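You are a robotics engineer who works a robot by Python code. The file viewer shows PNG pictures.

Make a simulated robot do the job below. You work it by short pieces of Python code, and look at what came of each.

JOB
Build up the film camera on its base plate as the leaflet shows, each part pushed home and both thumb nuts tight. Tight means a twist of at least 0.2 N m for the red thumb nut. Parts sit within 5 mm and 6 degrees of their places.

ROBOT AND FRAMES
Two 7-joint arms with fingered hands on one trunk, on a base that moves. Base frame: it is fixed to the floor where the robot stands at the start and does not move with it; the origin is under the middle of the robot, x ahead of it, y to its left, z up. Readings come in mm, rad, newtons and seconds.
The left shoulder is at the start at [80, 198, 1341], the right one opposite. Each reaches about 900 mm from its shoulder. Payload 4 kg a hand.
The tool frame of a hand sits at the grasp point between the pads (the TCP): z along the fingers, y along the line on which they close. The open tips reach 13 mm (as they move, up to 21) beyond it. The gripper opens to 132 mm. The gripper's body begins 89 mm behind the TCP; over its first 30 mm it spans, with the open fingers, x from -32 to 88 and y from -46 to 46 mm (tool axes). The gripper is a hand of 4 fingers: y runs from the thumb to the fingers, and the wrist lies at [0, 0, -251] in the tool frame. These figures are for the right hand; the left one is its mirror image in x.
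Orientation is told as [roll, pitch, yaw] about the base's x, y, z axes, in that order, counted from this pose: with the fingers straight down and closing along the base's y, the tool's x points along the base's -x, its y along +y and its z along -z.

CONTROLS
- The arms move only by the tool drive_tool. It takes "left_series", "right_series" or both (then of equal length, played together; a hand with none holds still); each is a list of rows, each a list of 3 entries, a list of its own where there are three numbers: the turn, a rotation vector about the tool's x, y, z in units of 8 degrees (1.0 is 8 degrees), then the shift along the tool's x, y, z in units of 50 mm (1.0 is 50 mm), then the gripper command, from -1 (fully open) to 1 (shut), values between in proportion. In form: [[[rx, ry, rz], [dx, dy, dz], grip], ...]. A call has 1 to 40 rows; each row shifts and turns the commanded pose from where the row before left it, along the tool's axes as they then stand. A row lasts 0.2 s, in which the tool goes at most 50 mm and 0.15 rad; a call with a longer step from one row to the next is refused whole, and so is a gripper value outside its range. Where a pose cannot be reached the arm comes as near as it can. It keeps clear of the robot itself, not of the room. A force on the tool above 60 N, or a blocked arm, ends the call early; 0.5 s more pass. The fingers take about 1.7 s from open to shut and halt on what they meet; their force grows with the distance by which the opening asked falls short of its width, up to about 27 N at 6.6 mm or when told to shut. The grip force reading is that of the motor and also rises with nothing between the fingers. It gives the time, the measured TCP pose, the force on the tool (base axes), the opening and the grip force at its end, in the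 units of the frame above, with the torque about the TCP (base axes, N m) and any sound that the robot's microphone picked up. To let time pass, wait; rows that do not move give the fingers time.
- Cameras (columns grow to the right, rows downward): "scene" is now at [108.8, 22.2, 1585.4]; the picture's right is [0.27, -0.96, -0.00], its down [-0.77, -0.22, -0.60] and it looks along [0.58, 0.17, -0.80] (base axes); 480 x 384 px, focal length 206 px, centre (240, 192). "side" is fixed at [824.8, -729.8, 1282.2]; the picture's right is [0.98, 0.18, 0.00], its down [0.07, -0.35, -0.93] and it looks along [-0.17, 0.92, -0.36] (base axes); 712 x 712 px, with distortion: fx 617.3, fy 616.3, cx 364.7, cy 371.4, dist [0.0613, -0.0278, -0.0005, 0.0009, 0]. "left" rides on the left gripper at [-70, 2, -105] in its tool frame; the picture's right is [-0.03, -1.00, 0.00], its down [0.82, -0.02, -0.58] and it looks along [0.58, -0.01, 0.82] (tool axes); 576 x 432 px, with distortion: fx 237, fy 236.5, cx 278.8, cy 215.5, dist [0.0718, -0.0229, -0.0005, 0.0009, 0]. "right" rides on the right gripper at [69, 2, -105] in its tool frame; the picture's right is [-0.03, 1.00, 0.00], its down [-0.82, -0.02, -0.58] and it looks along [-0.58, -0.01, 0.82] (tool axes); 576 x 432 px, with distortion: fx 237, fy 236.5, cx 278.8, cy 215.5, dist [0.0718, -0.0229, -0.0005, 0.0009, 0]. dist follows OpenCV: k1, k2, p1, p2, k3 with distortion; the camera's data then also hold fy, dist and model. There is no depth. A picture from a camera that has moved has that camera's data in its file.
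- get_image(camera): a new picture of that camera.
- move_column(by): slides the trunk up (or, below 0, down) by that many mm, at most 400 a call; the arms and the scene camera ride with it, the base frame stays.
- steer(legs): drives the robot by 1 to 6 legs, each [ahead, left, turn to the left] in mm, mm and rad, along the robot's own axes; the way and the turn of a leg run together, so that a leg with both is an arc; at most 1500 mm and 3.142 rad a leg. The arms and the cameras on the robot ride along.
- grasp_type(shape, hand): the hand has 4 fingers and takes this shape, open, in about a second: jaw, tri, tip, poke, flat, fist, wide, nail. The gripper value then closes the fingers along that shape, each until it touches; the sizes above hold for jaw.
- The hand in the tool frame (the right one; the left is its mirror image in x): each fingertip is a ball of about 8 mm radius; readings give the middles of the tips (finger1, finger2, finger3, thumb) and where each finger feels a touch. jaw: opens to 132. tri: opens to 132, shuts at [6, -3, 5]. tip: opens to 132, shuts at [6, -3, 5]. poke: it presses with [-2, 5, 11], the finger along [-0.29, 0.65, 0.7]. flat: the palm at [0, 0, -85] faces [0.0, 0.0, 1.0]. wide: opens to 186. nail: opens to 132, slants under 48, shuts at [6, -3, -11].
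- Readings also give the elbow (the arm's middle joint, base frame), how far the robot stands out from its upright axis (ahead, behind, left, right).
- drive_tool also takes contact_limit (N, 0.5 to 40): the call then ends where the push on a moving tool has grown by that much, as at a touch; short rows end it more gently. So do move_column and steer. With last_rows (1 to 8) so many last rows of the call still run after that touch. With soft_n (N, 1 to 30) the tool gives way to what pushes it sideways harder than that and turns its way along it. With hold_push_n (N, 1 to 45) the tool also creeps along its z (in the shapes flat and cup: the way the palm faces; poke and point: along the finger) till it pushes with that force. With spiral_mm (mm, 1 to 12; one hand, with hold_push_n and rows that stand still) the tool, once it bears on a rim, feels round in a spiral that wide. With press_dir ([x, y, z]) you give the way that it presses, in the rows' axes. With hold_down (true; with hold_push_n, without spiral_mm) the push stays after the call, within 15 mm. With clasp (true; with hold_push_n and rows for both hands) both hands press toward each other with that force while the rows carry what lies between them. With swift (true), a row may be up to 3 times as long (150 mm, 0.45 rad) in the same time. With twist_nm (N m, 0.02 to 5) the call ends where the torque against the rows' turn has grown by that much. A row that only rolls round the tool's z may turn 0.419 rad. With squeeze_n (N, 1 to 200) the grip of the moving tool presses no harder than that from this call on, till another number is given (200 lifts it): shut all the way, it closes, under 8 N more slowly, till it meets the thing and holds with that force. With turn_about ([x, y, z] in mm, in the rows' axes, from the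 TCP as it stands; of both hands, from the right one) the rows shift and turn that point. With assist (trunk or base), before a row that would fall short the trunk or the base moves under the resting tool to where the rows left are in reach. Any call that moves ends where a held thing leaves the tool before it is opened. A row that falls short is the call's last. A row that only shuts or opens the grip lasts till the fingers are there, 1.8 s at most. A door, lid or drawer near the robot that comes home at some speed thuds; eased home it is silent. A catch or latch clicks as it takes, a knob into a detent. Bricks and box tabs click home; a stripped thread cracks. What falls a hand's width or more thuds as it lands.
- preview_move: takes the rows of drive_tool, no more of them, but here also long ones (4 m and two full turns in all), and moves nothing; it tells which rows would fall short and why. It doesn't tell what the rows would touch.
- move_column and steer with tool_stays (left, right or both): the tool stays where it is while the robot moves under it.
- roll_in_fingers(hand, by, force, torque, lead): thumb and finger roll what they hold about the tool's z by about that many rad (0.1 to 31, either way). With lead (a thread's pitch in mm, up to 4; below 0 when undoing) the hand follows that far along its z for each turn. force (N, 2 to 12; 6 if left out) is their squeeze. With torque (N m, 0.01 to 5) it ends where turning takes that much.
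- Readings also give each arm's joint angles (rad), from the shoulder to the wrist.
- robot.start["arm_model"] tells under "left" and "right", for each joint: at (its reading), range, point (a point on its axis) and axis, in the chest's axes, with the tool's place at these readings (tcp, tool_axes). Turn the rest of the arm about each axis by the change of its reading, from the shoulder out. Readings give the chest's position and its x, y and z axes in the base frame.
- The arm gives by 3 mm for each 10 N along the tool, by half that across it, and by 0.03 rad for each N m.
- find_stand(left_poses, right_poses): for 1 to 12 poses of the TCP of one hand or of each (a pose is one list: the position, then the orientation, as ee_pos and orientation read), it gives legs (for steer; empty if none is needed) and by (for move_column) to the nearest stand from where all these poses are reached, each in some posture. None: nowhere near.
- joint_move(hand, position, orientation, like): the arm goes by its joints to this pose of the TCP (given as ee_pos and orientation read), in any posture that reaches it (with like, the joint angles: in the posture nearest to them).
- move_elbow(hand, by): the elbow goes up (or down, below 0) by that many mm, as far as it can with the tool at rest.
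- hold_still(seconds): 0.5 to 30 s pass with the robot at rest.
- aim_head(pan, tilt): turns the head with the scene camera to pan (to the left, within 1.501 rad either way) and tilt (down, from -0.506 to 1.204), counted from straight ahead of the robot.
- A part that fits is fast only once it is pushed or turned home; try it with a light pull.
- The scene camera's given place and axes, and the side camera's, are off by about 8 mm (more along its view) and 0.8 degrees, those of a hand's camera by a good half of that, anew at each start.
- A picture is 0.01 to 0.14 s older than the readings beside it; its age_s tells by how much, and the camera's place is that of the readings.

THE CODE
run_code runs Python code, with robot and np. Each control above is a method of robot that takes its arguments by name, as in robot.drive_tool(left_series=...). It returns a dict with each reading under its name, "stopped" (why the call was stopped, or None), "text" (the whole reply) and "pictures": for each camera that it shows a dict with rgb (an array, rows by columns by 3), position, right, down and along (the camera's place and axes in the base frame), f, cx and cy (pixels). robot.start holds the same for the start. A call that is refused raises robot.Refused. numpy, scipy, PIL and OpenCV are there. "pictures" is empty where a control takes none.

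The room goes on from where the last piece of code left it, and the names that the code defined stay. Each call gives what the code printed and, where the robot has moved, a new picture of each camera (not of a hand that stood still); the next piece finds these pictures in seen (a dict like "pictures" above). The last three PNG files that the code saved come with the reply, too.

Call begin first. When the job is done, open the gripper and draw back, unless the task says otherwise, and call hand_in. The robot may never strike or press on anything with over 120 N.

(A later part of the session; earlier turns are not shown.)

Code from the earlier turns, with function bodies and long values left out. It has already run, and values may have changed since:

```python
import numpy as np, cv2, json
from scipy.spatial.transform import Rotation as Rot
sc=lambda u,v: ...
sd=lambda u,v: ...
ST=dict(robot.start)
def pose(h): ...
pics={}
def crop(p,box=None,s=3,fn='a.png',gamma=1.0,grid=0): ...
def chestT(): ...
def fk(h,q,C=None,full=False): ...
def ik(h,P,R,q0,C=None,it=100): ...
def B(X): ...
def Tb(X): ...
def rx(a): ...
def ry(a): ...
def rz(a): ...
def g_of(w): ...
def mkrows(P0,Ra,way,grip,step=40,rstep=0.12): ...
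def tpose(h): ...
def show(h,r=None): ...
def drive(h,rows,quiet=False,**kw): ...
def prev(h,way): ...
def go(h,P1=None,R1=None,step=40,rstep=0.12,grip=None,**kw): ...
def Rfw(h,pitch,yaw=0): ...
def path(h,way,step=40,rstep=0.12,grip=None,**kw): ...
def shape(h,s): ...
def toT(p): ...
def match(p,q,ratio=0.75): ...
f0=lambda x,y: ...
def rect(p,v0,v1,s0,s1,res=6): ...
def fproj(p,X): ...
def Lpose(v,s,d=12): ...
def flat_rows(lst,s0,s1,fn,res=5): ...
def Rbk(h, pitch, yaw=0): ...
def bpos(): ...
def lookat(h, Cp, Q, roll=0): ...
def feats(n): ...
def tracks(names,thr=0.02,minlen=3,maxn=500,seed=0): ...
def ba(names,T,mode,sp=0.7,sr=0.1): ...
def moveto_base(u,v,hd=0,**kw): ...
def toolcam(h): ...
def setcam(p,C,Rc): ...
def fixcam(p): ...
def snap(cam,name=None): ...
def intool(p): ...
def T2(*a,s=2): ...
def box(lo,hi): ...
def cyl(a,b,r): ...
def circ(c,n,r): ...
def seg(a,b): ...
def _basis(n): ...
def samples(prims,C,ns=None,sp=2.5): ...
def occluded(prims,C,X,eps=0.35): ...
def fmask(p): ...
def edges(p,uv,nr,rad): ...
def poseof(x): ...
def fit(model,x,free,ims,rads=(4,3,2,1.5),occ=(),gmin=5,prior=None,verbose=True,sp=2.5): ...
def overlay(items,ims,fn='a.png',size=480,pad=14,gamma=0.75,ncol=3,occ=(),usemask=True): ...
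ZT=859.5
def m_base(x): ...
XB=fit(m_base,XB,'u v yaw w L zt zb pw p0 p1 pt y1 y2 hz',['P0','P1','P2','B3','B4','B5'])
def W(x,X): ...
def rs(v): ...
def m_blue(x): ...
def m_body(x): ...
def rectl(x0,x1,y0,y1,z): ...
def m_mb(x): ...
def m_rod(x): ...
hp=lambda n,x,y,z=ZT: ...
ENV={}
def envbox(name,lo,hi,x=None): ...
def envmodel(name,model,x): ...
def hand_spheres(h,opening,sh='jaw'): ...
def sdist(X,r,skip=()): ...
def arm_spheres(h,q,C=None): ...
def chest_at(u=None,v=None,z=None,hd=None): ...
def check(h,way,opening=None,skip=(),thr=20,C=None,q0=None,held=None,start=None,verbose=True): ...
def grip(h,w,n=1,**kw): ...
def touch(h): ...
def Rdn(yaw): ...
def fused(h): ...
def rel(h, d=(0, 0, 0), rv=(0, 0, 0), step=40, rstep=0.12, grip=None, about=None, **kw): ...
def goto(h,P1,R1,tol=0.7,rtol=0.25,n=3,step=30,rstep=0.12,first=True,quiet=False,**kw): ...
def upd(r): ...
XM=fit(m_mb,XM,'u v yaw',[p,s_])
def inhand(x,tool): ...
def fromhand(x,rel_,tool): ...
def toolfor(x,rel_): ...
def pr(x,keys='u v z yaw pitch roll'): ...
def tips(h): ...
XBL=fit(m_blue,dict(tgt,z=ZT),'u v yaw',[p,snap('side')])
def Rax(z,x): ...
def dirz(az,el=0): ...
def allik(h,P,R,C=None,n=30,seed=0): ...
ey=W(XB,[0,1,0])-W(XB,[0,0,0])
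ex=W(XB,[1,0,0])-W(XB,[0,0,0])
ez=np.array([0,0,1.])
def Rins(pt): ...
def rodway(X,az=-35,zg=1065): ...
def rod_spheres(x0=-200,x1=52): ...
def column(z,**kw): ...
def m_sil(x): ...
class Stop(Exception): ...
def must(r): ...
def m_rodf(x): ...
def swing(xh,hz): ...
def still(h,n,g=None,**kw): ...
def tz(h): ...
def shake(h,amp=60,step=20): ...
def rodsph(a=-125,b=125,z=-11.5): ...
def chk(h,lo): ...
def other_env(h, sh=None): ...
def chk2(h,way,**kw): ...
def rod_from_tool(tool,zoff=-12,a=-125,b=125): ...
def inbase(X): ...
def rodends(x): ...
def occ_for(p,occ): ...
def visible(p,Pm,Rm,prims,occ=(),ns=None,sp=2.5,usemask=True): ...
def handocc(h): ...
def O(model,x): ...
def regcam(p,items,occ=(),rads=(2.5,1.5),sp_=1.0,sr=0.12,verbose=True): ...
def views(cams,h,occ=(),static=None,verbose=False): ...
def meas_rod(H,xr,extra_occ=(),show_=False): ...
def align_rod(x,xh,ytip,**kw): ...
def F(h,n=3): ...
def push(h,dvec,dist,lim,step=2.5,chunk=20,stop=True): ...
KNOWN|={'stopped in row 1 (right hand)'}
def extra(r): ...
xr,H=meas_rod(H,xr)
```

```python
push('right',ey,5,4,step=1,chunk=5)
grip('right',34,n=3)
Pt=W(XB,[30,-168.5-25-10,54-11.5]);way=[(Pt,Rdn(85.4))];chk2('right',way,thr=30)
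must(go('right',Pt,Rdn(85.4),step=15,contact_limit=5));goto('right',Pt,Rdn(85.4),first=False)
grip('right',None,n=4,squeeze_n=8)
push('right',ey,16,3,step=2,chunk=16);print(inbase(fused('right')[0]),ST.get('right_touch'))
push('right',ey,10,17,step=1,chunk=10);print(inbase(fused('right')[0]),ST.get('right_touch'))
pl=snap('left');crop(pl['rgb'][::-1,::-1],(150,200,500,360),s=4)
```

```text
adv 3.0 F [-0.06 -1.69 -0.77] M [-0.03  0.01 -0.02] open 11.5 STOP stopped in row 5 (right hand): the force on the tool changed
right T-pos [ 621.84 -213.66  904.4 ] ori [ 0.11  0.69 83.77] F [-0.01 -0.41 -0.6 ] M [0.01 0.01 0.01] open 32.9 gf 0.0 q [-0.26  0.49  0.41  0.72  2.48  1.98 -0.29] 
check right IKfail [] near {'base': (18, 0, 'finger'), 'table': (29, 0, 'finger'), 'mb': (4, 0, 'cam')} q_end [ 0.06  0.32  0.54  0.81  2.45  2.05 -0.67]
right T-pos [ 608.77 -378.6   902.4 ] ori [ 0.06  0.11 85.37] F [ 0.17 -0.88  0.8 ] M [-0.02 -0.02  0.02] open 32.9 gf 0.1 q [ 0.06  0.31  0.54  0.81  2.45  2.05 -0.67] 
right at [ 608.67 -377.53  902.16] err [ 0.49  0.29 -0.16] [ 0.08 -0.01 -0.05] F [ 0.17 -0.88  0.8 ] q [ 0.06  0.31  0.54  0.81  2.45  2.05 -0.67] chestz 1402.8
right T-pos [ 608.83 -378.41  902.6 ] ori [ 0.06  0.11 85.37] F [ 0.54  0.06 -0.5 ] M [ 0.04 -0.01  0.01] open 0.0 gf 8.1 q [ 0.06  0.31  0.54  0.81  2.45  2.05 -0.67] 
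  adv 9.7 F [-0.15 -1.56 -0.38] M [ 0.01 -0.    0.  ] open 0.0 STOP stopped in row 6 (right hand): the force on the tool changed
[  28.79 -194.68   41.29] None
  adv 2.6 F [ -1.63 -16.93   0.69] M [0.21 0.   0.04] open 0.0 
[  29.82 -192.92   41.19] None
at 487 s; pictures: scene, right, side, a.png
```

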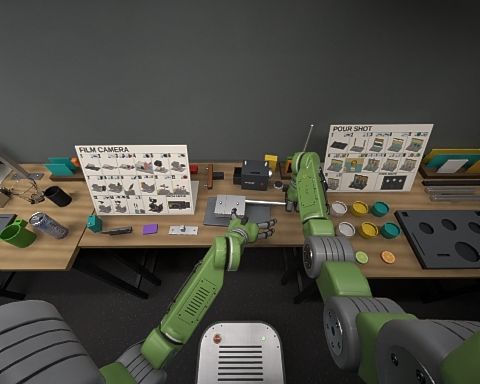

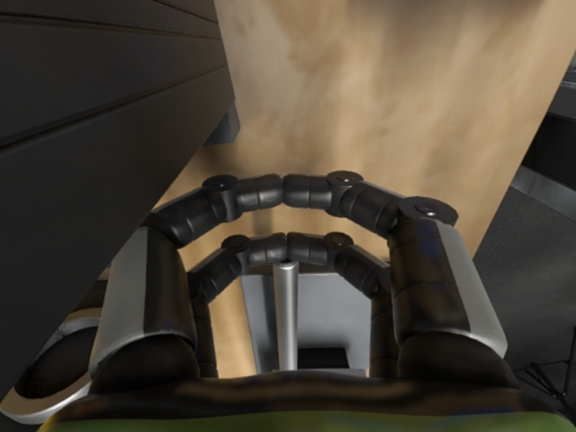

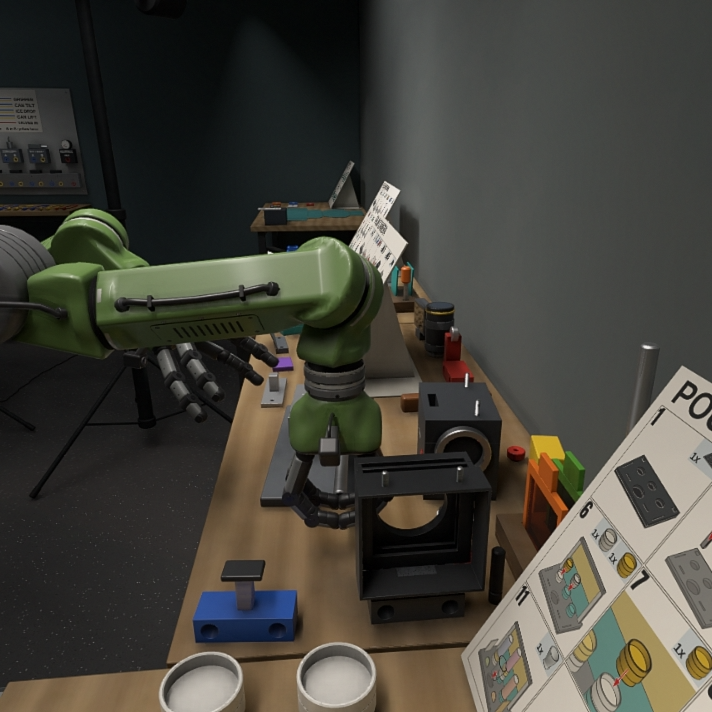

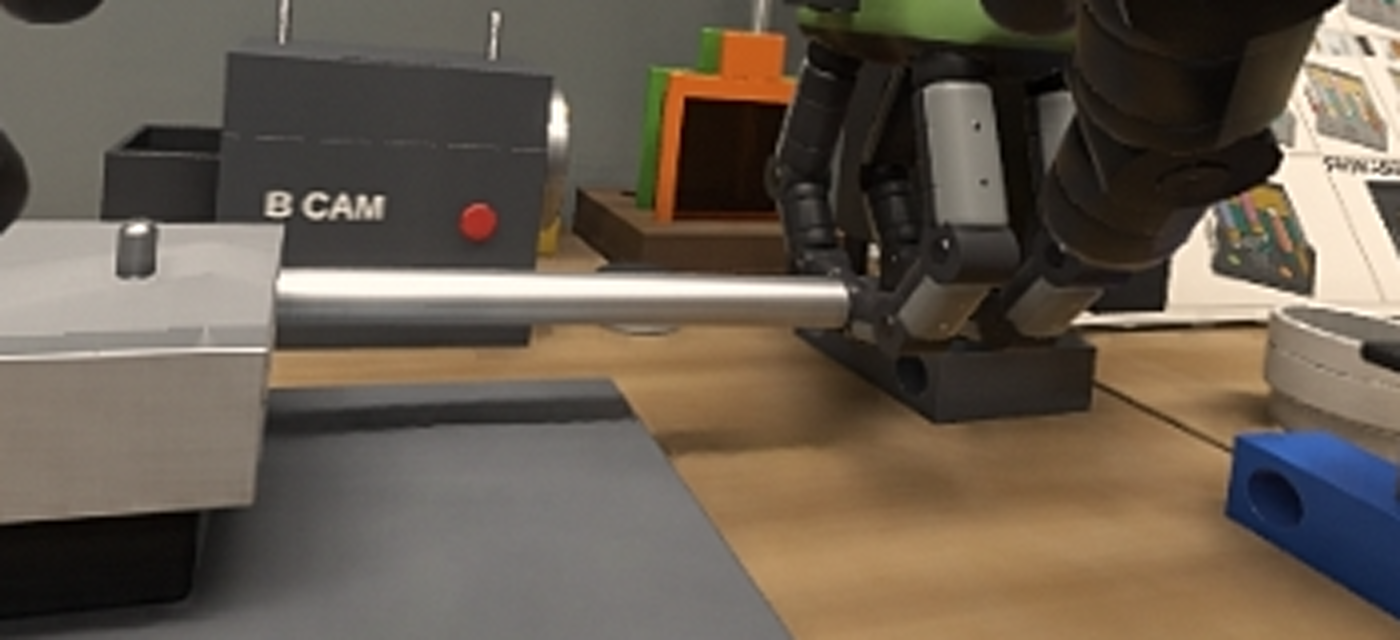

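```python
must(rel('right',-ey*8,step=4));must(rel('right',[-25,0,0],step=10));must(rel('right',[0,0,130],step=25))
way=[([470,-60,1060],Rfw('left',45,-15)),([470,60,1080],Rfw('left',30))];chk2('left',way,thr=40);must(path('left',way))
def m_rods(x): return [cyl([sx*30,80,54],[sx*30,-168.5,54],7.5) for sx in x.get('rods',(1,-1))]
envmodel('rods',m_rods,dict(XB,rods=(1,)))
# filter: origin bottom centre; x thickness, y width
def m_filt(x):
    t,w=x['t']/2,x['w']/2
    return [box([-t,-w,0],[t,w,x['h']]),box([-t,-x['tw']/2,x['h']],[t,x['tw']/2,x['h']+x['th']])]
print(T2(('RA3',2*279,2*305),('RA1',2*318,2*320)),T2(('RA3',2*305,2*284),('RA1',2*345,2*282)),T2(('RA3',2*296,2*264),('RA1',2*324,2*260)))
XO=dict(u=810,v=-420,z=864,t=6,w=92,h=96,tw=36,th=22);XG=dict(XO,u=835)
overlay([(m_filt,XO),(m_filt,XG)],['RA1','RA3','B5','S0side','D2r','M2'])
```

```text
right T-pos [ 609.68 -368.88  900.9 ] ori [-0.23  0.   85.37] F [-0.81 -6.84  0.3 ] M [0.08 0.01 0.04] open 0.0 gf 8.0 q [ 0.04  0.32  0.53  0.81  2.45  2.05 -0.65] 
right T-pos [ 584.59 -367.85  901.3 ] ori [-0.11 -0.06 85.14] F [ 0.71 -1.14  0.3 ] M [-0.01  0.   -0.04] open 0.0 gf 7.6 q [ 0.04  0.19  0.61  0.91  2.42  2.11 -0.68] 
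right T-pos [ 584.8  -366.04 1030.5 ] ori [-0.23  0.11 85.26] F [-0.49 -0.27 -0.6 ] M [-0.03 -0.04 -0.02] open 0.0 gf 8.1 q [ 0.04  0.13  1.    0.83  2.1   2.57 -1.  ] 
check left IKfail [] near {} q_end [ 0.05 -0.58  0.91  1.99  2.36  2.25  0.73]
left T-pos [ 470.13   62.58 1082.8 ] ori [   0.23   29.85 -179.85] F [ 0.54 -0.67  0.6 ] M [-0.02  0.01  0.01] open 131.7 gf 0.0 q [ 0.06 -0.58  0.91  2.    2.35  2.28  0.7 ] 
(array([ 815.18, -375.69,  962.32]), [2.4, 2.4]) (array([ 813.99, -401.19,  989.28]), [1.7, 1.7]) (array([ 835.75, -401.1 ,  993.59]), [0.1, 0.1])
at 492 s; pictures: scene, right, left, side, a.png
```

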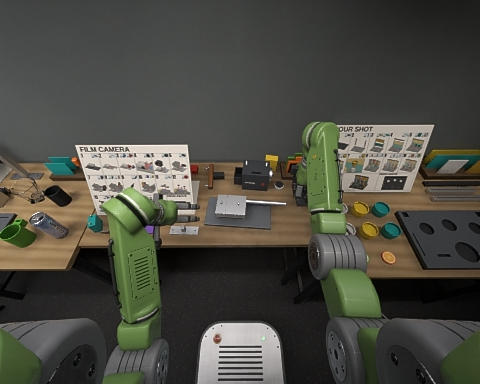

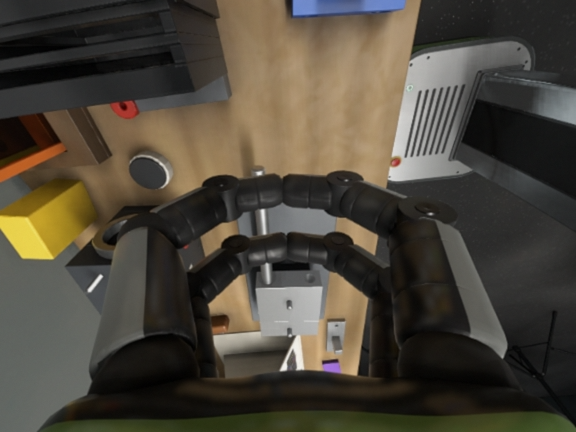

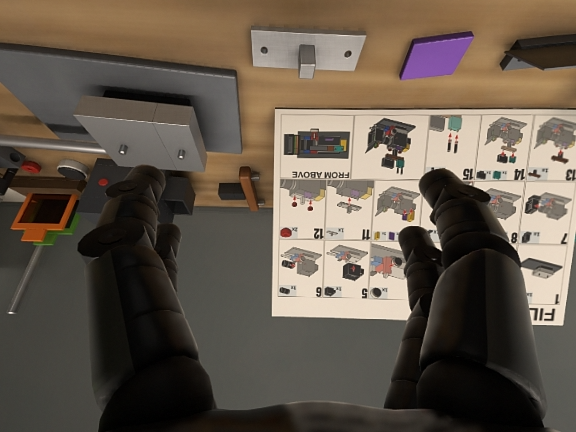

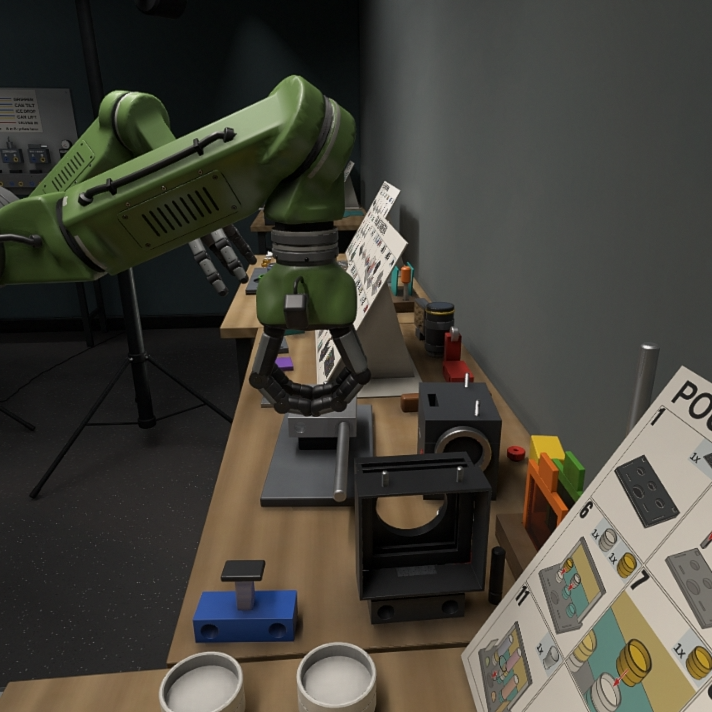

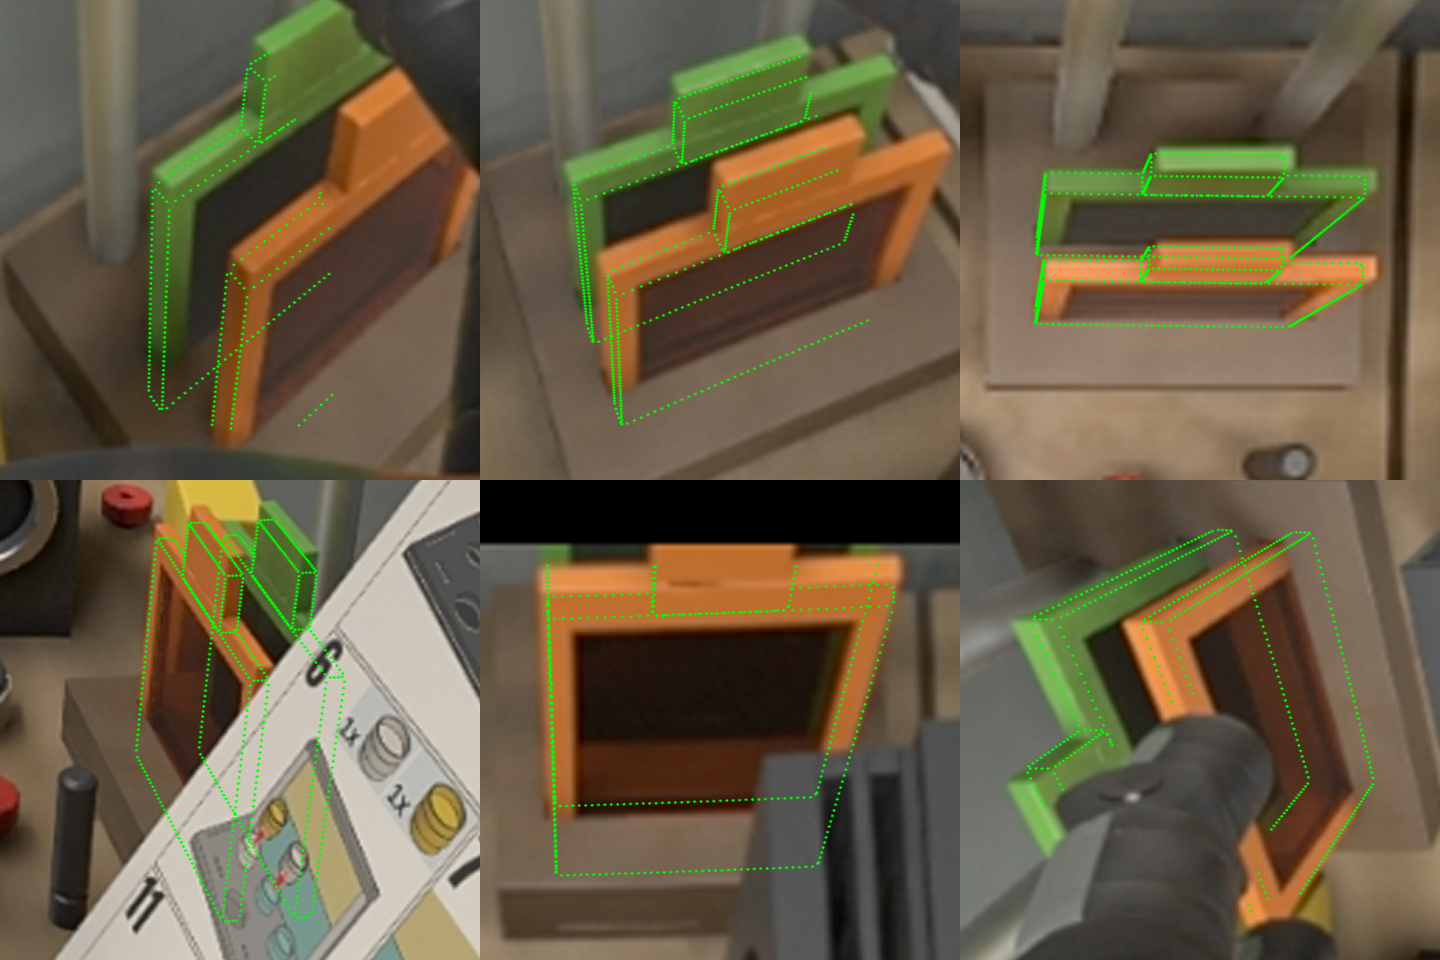

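```python
def m_hold(x): return [box([-x['a'],-x['b'],0],[x['a'],x['b'],x['h']])]
XH=dict(u=834,v=-420,z=ZT,a=51,b=64,h=29)
XO.update(h=103,th=24,u=810.5);XG.update(h=103,th=24,u=835.5)
ims=['RA1','RA3','B5','S0side','D2r','M2','RA0','RA2']
pics['S0side']['mask']=[[(462,655),(683,366),(712,380),(712,712),(480,712)]]
for k in('fm',): pics['S0side'].pop(k,None)
XH=fit(m_hold,XH,'u v yaw a b h',ims,occ=[O(m_filt,XO),O(m_filt,XG),O(m_mb,XM)])
XO=fit(m_filt,XO,'u v yaw pitch t w h tw th',ims,occ=[O(m_hold,XH),O(m_filt,XG),O(m_mb,XM)],rads=(3,2,1.5))
XG=fit(m_filt,XG,'u v yaw pitch t w h tw th',ims,occ=[O(m_hold,XH),O(m_filt,XO),O(m_mb,XM)],rads=(3,2,1.5))
del ENV['filters'];envmodel('orange',m_filt,XO);envmodel('green',m_filt,XG);envmodel('holder',m_hold,XH)
_hs0=hand_spheres
def hand_spheres(h,opening,sh=None):
    sh=sh or HSH.get(h) or ST[h+'_shape'];S=list(_hs0(h,opening)[:17]);y=opening/2+8
    for sx in(-1,1):
        for sy in(-1,1):
            if sh=='nail' and opening<48: k=[sx*18,sy*(53+0.42*y),-53];k2=[sx*18,sy*(y+23),-19];t=[sx*18,sy*y,-11]
            else: k=[sx*18,sy*(36+0.62*y if y<45 else 54+0.2*y),-45];k2=[sx*18,sy*(y+np.interp(y,[8,17,28,74],[15,14,13,-3])),-15];t=[sx*18,sy*y,5]
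            b=np.array([sx*18,sy*28,-92.]);k,k2,t=map(np.array,(k,k2,t))
            for a_,b_,r0,r1 in((b,k,11,11),(k,k2,10,9.5),(k2,t,9.5,8.5)):
                for s in(0.33,0.66,1): S.append((*(a_+(b_-a_)*s),r0+(r1-r0)*s))
    return np.array(S,float)
HSH={}
d=dirz(-35);Rg=Rax(d,ez);Pg=np.array([870.1,-454.7,1055])+d*10.5
C=chest_at(60,-200,1350,0)
w1=[([680,-330,1120],Rins(40)),([770,-370,1110],Rax(dirz(-35,-25),[0,-0.5,1])),(Pg-d*70+[0,0,20],Rg),(Pg-d*40,Rg),(Pg,Rg)]
f,w,qs=check('right',w1,opening=27,C=C,q0=ST['right_joint angles'],start=([625,-410,1100],Rins(30)),thr=30)
```

```text
u=835.8(0.2) v=-420.6(0.1) yaw=0.4(0.1) a=52.3(0.2) b=64.7(0.1) h=27.6(0.4) | n,med: [(75, 0.24), (103, 0.57), (176, 0.22), (69, 0.33), (72, 1.28), (191, 0.33), (95, 0.16), (69, 0.46)]
u=809.6(0.4) v=-420.4(0.1) yaw=0.4(0.2) pitch=0.1(0.2) t=6.0(0.2) w=94.6(0.3) h=102.9(0.3) tw=36.0(0.8) th=22.4(0.4) | n,med: [(75, 0.28), (46, 1.48), (228, 0.5), (152, 0.31), (145, 0.8), (103, 0.24), (90, 0.19), (23, 1.79)]
u=833.8(0.8) v=-420.5(0.1) yaw=-0.1(0.2) pitch=0.4(0.4) t=5.8(0.2) w=94.5(0.4) h=102.6(0.3) tw=36.1(0.5) th=23.2(0.4) | n,med: [(91, 0.18), (93, 1.28), (197, 0.64), (94, 0.37), (3, 0.99), (96, 0.24), (91, 0.16), (19, 1.25)]
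check right IKfail [] near {'mb': (25, 4, 'palm'), 'rodB': (2, 4, 'finger'), 'wall': (14, 4, 'finger'), 'orange': (28, 4, 'cam')} q_end [-0.15  0.6   0.2   0.68  1.24  0.89 -0.1 ]
at 492 s; pictures: none, as the robot has not moved
```

```python
way=[([580,-365,1170],Rins(30))];chk2('right',way,thr=30);must(path('right',way,grip=g_of(28)))
must(column(1350));must(moveto_base(60,-200));show('right');show('left')
f,w,qs=chk2('right',w1[:4],thr=25)
if f or w: raise Stop('check')
must(path('right',w1[:3],rstep=0.1));snap('right','RB0')
goto('right',*w1[3]);snap('right','RB1');snap('side','RBs')
xb=fit(m_sil,dict(u=870.1,v=-454.7,z=1055,a=-40,b=55,r=7.5),'u v',['RB0','RB1','RBs'],rads=(2,1.5),gmin=2,occ=[handocc('right')])
overlay([(m_sil,xb)],['RB0','RB1','RBs'],pad=30)
```

```text
check right IKfail [] near {} q_end [ 0.02 -0.2   1.21  1.42  2.17  2.45 -0.91]
right T-pos [ 578.97 -364.59 1171.  ] ori [-30.08  -0.23  85.6 ] F [ 0.77 -0.22  0.3 ] M [0.   0.01 0.  ] open 27.3 gf 0.0 q [ 0.03 -0.2   1.21  1.42  2.17  2.46 -0.92] 
base (array([  61.78, -199.31,    0.  ]), np.float64(-0.2864788975654119))
right T-pos [ 624.81 -419.68 1114.6 ] ori [-29.79  -0.4   85.49] F [ 0.12  0.07 -0.2 ] M [0.   0.01 0.03] open 27.3 gf 0.0 q [ 0.03 -0.2   1.21  1.43  2.17  2.45 -0.91] 
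left T-pos [ 515.72    8.08 1028.7 ] ori [ -0.06  29.85 179.86] F [-0.25  0.59 -0.5 ] M [-0.    0.02  0.  ] open 131.7 gf 0.1 q [ 0.06 -0.57  0.9   2.    2.35  2.27  0.71] 
check right IKfail [] near {} q_end [-0.21  0.39  0.33  0.85  1.31  0.96 -0.25]
right T-pos [ 820.26 -416.6  1078.4 ] ori [135.1   89.9  -79.93] F [-0.71 -0.32  0.  ] M [ 0.03  0.   -0.01] open 27.3 gf 0.1 q [-0.26  0.26  0.43  0.97  1.38  1.01 -0.4 ] 
right at [ 845.42 -437.96 1054.6 ] err [0.51 0.18 0.4 ] [ 0.07 -0.04 -0.03] F [-0.67 -0.54 -0.8 ] q [-0.21  0.39  0.33  0.85  1.31  0.95 -0.24] chestz 1352.5
u=870.8(0.2) v=-454.3(0.2) | n,med: [(69, 0.91), (48, 0.23), (35, 0.2)]
at 504 s; pictures: scene, right, left, side, a.png
```

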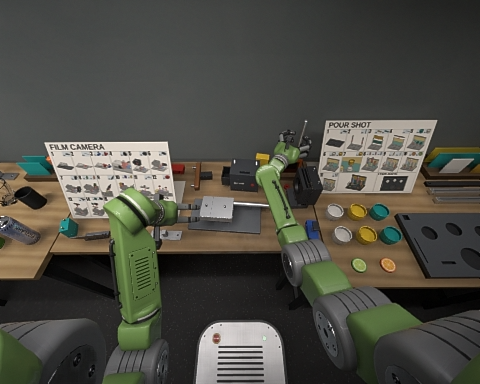

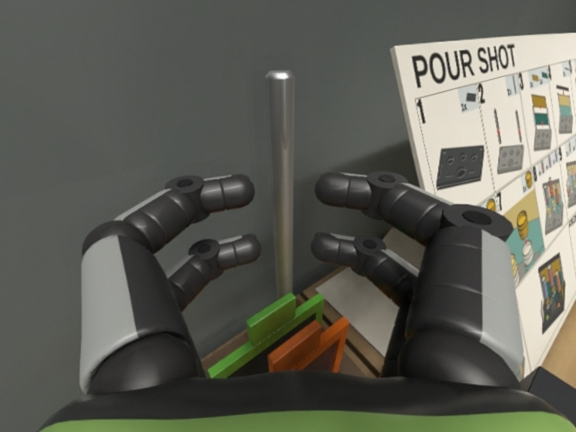

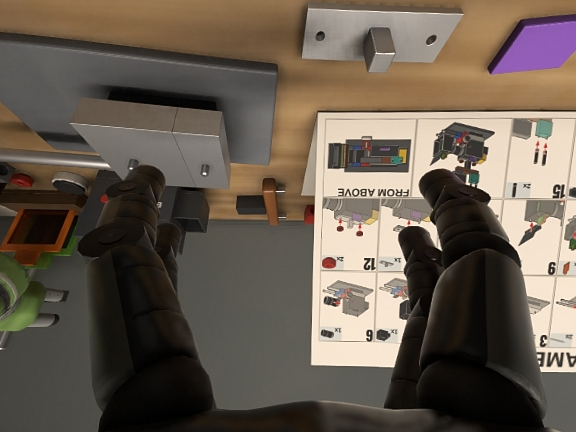

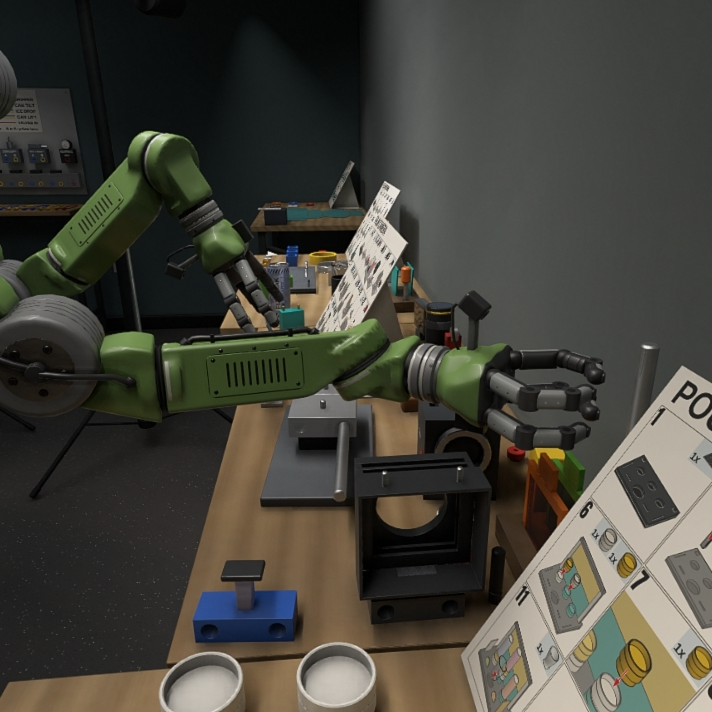

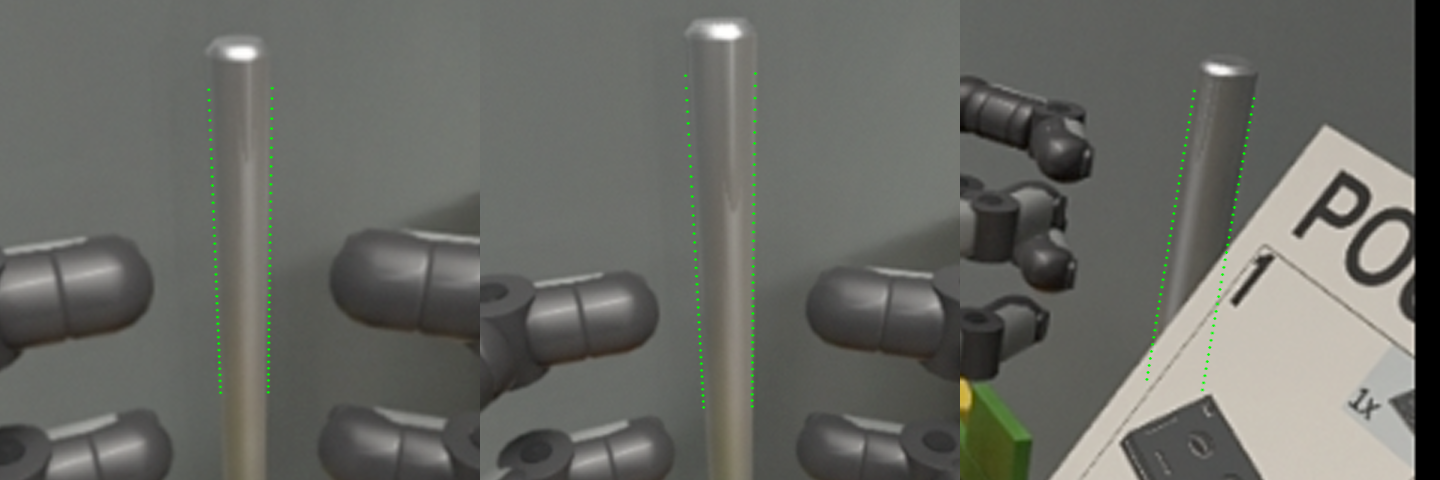

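```python
def touchmean(h,n=4):
    A=[]
    for i in range(n):
        still(h,2,quiet=True);t=ST.get(h+'_touch') or [None]*4
        A.append([a if a is not None else [np.nan]*3 for a in t])
    with np.errstate(all='ignore'):
        import warnings;warnings.simplefilter('ignore');return np.nanmean(np.array(A,float),0)
Pg=np.array([870.5,-454.5,1055])+d*10.3
must(go('right',Pg-d*3,Rg,step=8,contact_limit=3));must(goto('right',Pg,Rg,first=False,contact_limit=3,tol=0.6,n=5))
snap('right','RB2')
must(grip('right',None,n=5,squeeze_n=5));print(touchmean('right').tolist());tips('right')
p=snap('right','RB3');s_=snap('side');overlay([(m_sil,xb)],['RB2','RB3',s_],pad=30,usemask=False)
```

```text
right T-pos [ 877.13 -458.21 1055.6 ] ori [129.83  89.95 -85.14] F [0.08 0.29 0.1 ] M [-0.01  0.03  0.  ] open 27.3 gf 0.1 q [-0.16  0.55  0.23  0.72  1.26  0.9  -0.13] 
right at [ 879.85 -461.7  1055.02] err [-0.91  1.3  -0.02] [-0.06  0.1   0.01] F [ 0.43  0.4  -0.5 ] q [-0.15  0.56  0.22  0.71  1.25  0.89 -0.11] chestz 1352.5
right T-pos [ 878.74 -460.95 1055.8 ] ori [-104.79   89.73   40.28] F [0.63 0.76 0.3 ] M [ 0.01 -0.02  0.  ] open 12.2 gf 5.1 q [-0.15  0.56  0.22  0.71  1.25  0.89 -0.11] 
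[[18.15, 6.800000000000001, -10.9], [-17.724999999999998, 7.3, -11.075], [-18.025, -7.825, -10.85], [19.2, -7.6499999999999995, -11.075000000000001]]
tips [[18.3, 13.2, -11.1], [-18.4, 13.3, -12.2], [-17.9, -13.8, -11.0], [19.4, -14.0, -12.0]] touch [[18.4, 6.6, -11.0], [-18.3, 7.5, -11.2], [-18.0, -6.8, -10.4], [18.7, -7.8, -10.9]]
at 516 s; pictures: scene, right, side, a.png
```

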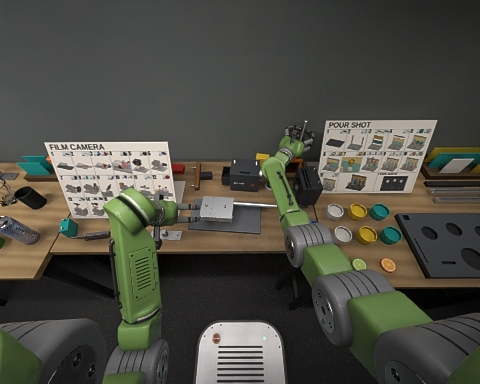

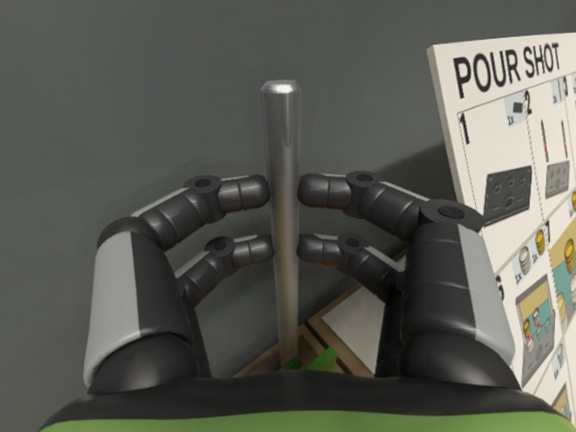

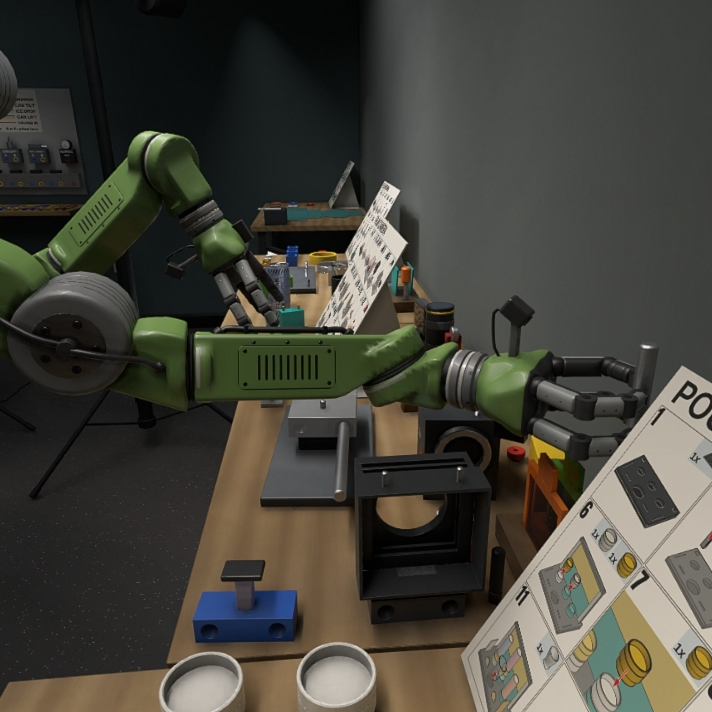

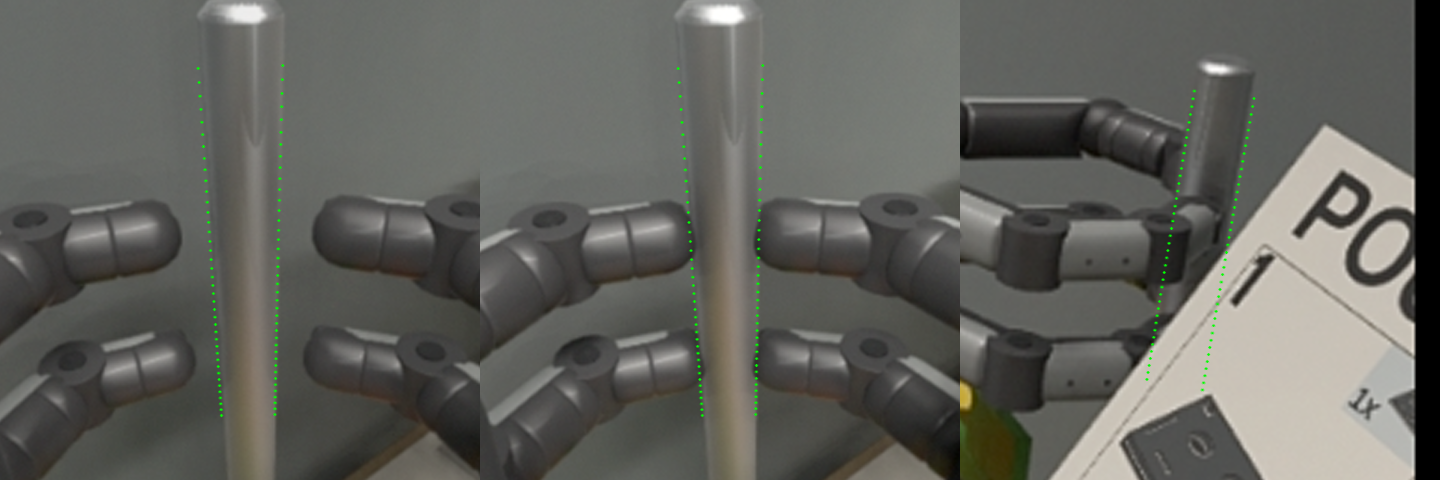

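```python
must(still('right',4,squeeze_n=10));print(tz('right'))
must(rel('right',[0,0,40],step=5,contact_limit=5));print(tz('right'))
del ENV['rodB']
def slow(h,way,seg=45,step=10,rstep=0.05,zref=None,lo=10,ztol=1.8):
    P,R=tpose(h)
    for P1,R1 in way:
        P1=np.array(P1,float);rv=Rot.from_matrix(R.T@R1).as_rotvec();n=int(max(1,np.ceil(np.linalg.norm(P1-P)/seg),np.ceil(np.linalg.norm(rv)/0.25)))
        for k in range(1,n+1):
            Pk=P+(P1-P)*k/n;Rk=R@Rot.from_rotvec(rv*k/n).as_matrix()
            must(go(h,Pk,Rk,step=step,rstep=rstep,quiet=True))
            t=[a[2] for a in (ST.get(h+'_touch') or []) if a is not None]
            if ST[h+'_opening']<lo or (zref is not None and (len(t)<4 or abs(np.mean(t)-zref)>ztol)): print(tz(h));raise Stop('drift')
        P,R=P1,R1;print('wp',P1,tz(h))
P,R=tpose('right');PT=25
Rv=Rax(dirz(-20),ez)
w2=[([872,-458,1215],Rg),([800,-390,1215],Rg),([720,-350,1215],Rg)]
tip=np.array([700,-330,1010.])
for a in(30,60,90):
    Rk=Rot.from_rotvec(ex*np.radians(a)).as_matrix()@Rax(dirz(-35+30.4*a/90),ez)
    w2.append((np.array([690,-350,1200])+np.array([-60,-20,-110])*a/90,Rk))
w2+=[([590,-380,1040],Rins(PT))]
held=rodsph(-189,62,-11)
f,w,qs=chk2('right',w2,held=held,thr=30);print(np.array(qs));prev('right',w2);
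```

```text
right T-pos [ 878.71 -461.05 1055.8 ] ori [-113.85   89.73   31.17] F [ 0.74 -0.32  0.4 ] M [-0.   -0.04  0.02] open 11.2 gf 9.9 q [-0.15  0.56  0.22  0.71  1.25  0.89 -0.11] 
n=4 open 11.2 gf 9.9 touch z [-10.7, -11.2, -11.0, -11.4]
right T-pos [ 880.34 -460.06 1095.5 ] ori [  75.06   89.84 -140.26] F [-0.18  0.47 -0.8 ] M [-0.01  0.03  0.01] open 10.9 gf 9.6 q [-0.15  0.5   0.35  0.77  1.38  0.89 -0.3 ] 
n=4 open 10.9 gf 9.6 touch z [-10.7, -10.6, -11.3, -10.7]
check right IKfail [] near {'wall': (18, 0, 'finger'), 'holder': (25, 0, 'held'), 'green': (22, 0, 'held'), 'orange': (29, 1, 'held')} q_end [-0.08 -0.45  1.27  1.39  2.28  2.23 -0.67]
[[-0.16  0.41  0.64  0.88  1.65  0.97 -0.74]
 [-0.33  0.16  0.78  1.08  1.56  1.18 -0.86]
 [-0.48 -0.08  0.88  1.28  1.44  1.36 -0.96]
 [-0.43 -0.38  0.9   1.64  1.84  1.27 -0.67]
 [-0.28 -0.53  0.74  1.85  2.25  0.91 -0.2 ]
 [-0.2  -0.52  0.43  1.95  2.25  0.46  0.61]
 [-0.08 -0.45  1.27  1.39  2.28  2.23 -0.67]]
every row is in reach
right fingertips at the last pose, as now bent (base frame): [[659.0, -226.0, 1045.0], [651.0, -190.0, 1046.0], [674.0, -186.0, 1056.0], [682.0, -222.0, 1056.0]]
at 519 s; pictures: scene, right, side
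```

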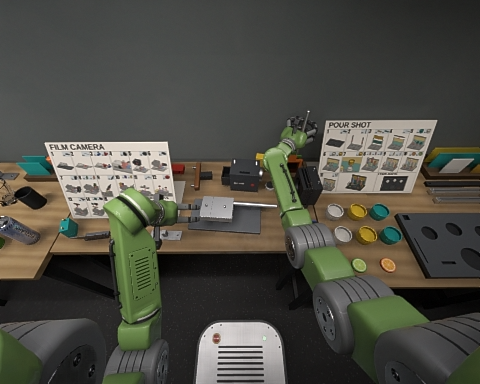

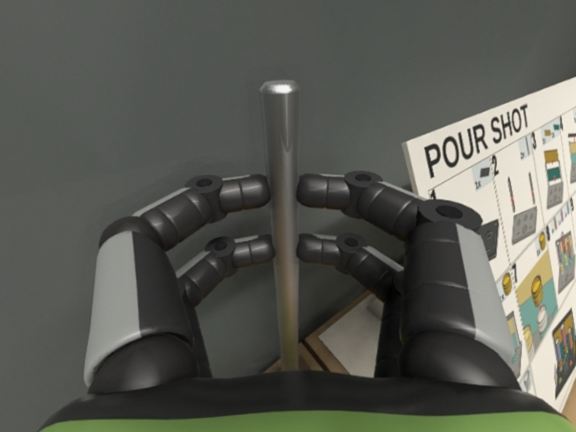

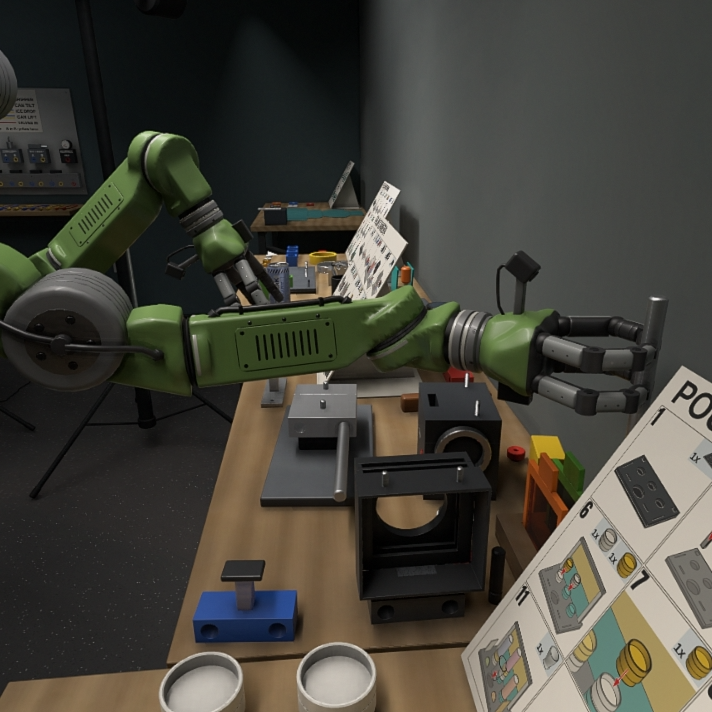

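```python
w2[0]=([879,-460.5,1215],Rg)
slow('right',w2,zref=-11.2,lo=9.5)
show('right')
```

```text
wp [ 879.  -460.5 1215. ] n=4 open 10.9 gf 10.3 touch z [-10.9, -10.9, -11.4, -10.6]
wp [ 800. -390. 1215.] n=4 open 10.8 gf 10.5 touch z [-11.0, -11.0, -10.8, -11.5]
wp [ 720. -350. 1215.] n=4 open 10.8 gf 9.9 touch z [-11.4, -11.4, -11.6, -10.8]
wp [ 670.   -356.67 1163.33] n=4 open 10.7 gf 10.6 touch z [-10.7, -10.9, -11.3, -10.6]
wp [ 650.   -363.33 1126.67] n=4 open 10.9 gf 10.0 touch z [-10.5, -11.5, -11.5, -10.4]
wp [ 630. -370. 1090.] n=4 open 10.9 gf 9.9 touch z [-10.9, -10.7, -11.1, -10.8]
wp [ 590. -380. 1040.] n=4 open 11.0 gf 9.7 touch z [-11.0, -10.9, -10.1, -10.9]
right T-pos [ 590.65 -378.32 1039.1 ] ori [-25.04  -0.23  85.6 ] F [-0.44  0.65 -0.7 ] M [-0.03 -0.01  0.01] open 11.0 gf 9.7 q [-0.07 -0.45  1.28  1.38  2.29  2.22 -0.67]
at 548 s; pictures: scene, right, side
```

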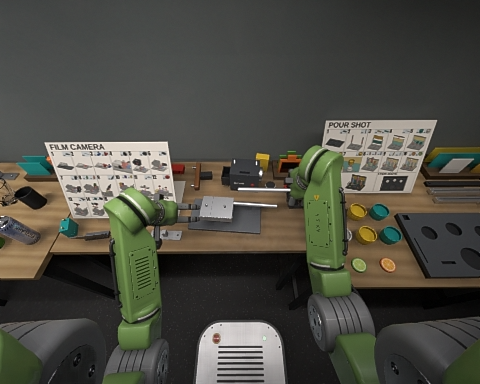

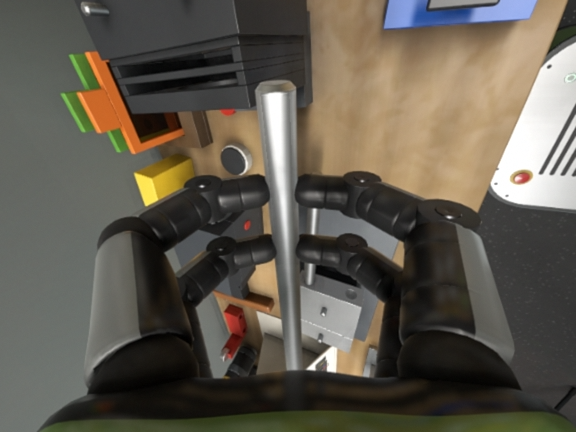

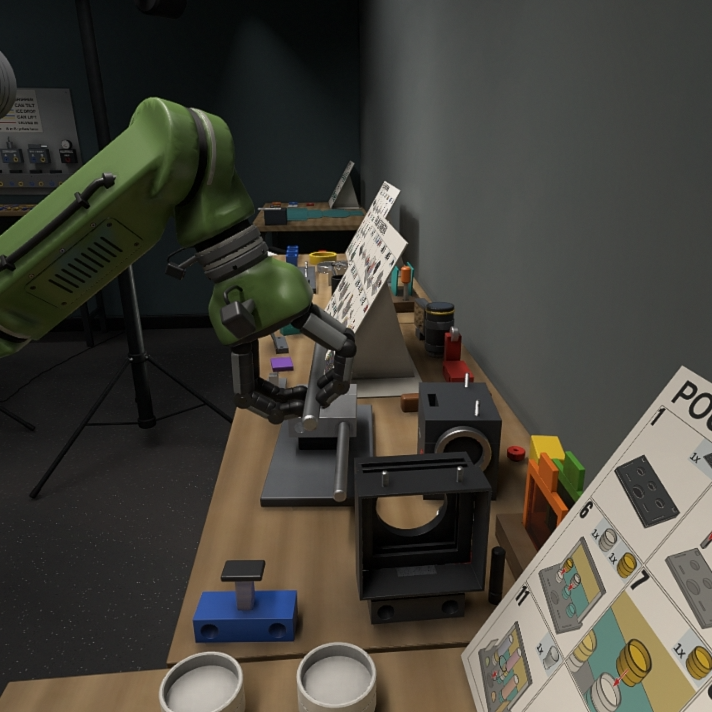

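```python
must(column(1400));must(moveto_base(15,-170));print(tz('right'));show('right')
Rg=Rins(PT);Pp=W(XB,[-30,-15-189,54])+Rg[:,2]*10.5
way=[(Pp+[0,0,90],Rg),(Pp,Rg)];f,w,_=chk2('right',way,held=held,thr=30)
slow('right',way,zref=-11.2,lo=9.5)
P,R=lookat('left',[365,-140,1005],[600,-235,985],0)
way=[([470,-60,1060],Rfw('left',45,-15)),(P,R)]
f,w,_=chk2('left',way,thr=60)
if f: raise Stop('ik')
must(path('left',way,step=25))
t=fused('right');xr=rod_from_tool(t,-10.5,-189,61);H=inhand(xr,t)
RODS1=dict(XB,rods=(1,))
def meas_rod(H,xr,rads=(3,2,1.5),show_=False):
    t=fused('right');x=fromhand(xr,H,t)
    ims,oc=views(['left','right','side'],'right',[O(m_mb,XM),O(m_rodf,x),O(m_rods,RODS1),O(m_blue,XBL)])
    oc=[oc[0],O(m_mb,XM),O(m_base,XB),O(m_blue,XBL)]
    x=fit(m_rodf,x,'u v z pitch roll',ims,rads=rads,gmin=3,occ=oc,verbose=False);print('rod',*rodends(x))
    if show_: overlay([(m_rodf,x),(lambda x:[m_base(x)[i] for i in(0,4,5)],XB)],ims,occ=oc,size=520)
    return x,inhand(x,t)
xr,H=meas_rod(H,xr,rads=(5,3,2,1.5),show_=True)
```

```text
base (array([  14.97, -166.92,    0.  ]), np.float64(-0.34377467707849424))
n=4 open 10.6 gf 9.8 touch z [-9.2, -10.8, -10.1, -11.3]
right T-pos [ 539.33 -347.55 1089.6 ] ori [-25.38  -0.06  85.54] F [ 0.44 -0.65 -0.9 ] M [-0.09  0.01 -0.02] open 10.6 gf 9.8 q [-0.08 -0.44  1.27  1.39  2.28  2.24 -0.67] 
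check right IKfail [] near {'base': (8, 1, 'held'), 'blue': (19, 1, 'held'), 'rods': (23, 1, 'finger')} q_end [-0.   -0.34  0.8   1.31  2.63  1.6  -0.39]
wp [ 553.73 -373.29  993.98] n=4 open 10.8 gf 10.2 touch z [-10.0, -10.0, -11.1, -10.1]
wp [ 553.73 -373.29  903.98] n=4 open 10.7 gf 9.8 touch z [-10.1, -9.8, -9.8, -11.2]
check left IKfail [] near {'base': (58, 1, 'finger'), 'hand_right': (50, 1, 'finger')} q_end [-0.53 -0.46  0.37  2.02  2.73  1.25  1.42]
left T-pos [ 478.61 -187.55  993.3 ] ori [  7.79  49.73 163.87] F [ 0.12  0.07 -0.1 ] M [0.01 0.01 0.03] open 131.7 gf 0.0 q [-0.55 -0.45  0.37  2.03  2.71  1.26  1.44] 
rod [-30.91 -14.07  53.94] [ -26.31 -264.02   52.31]
at 561 s; pictures: scene, right, left, side, a.png
```

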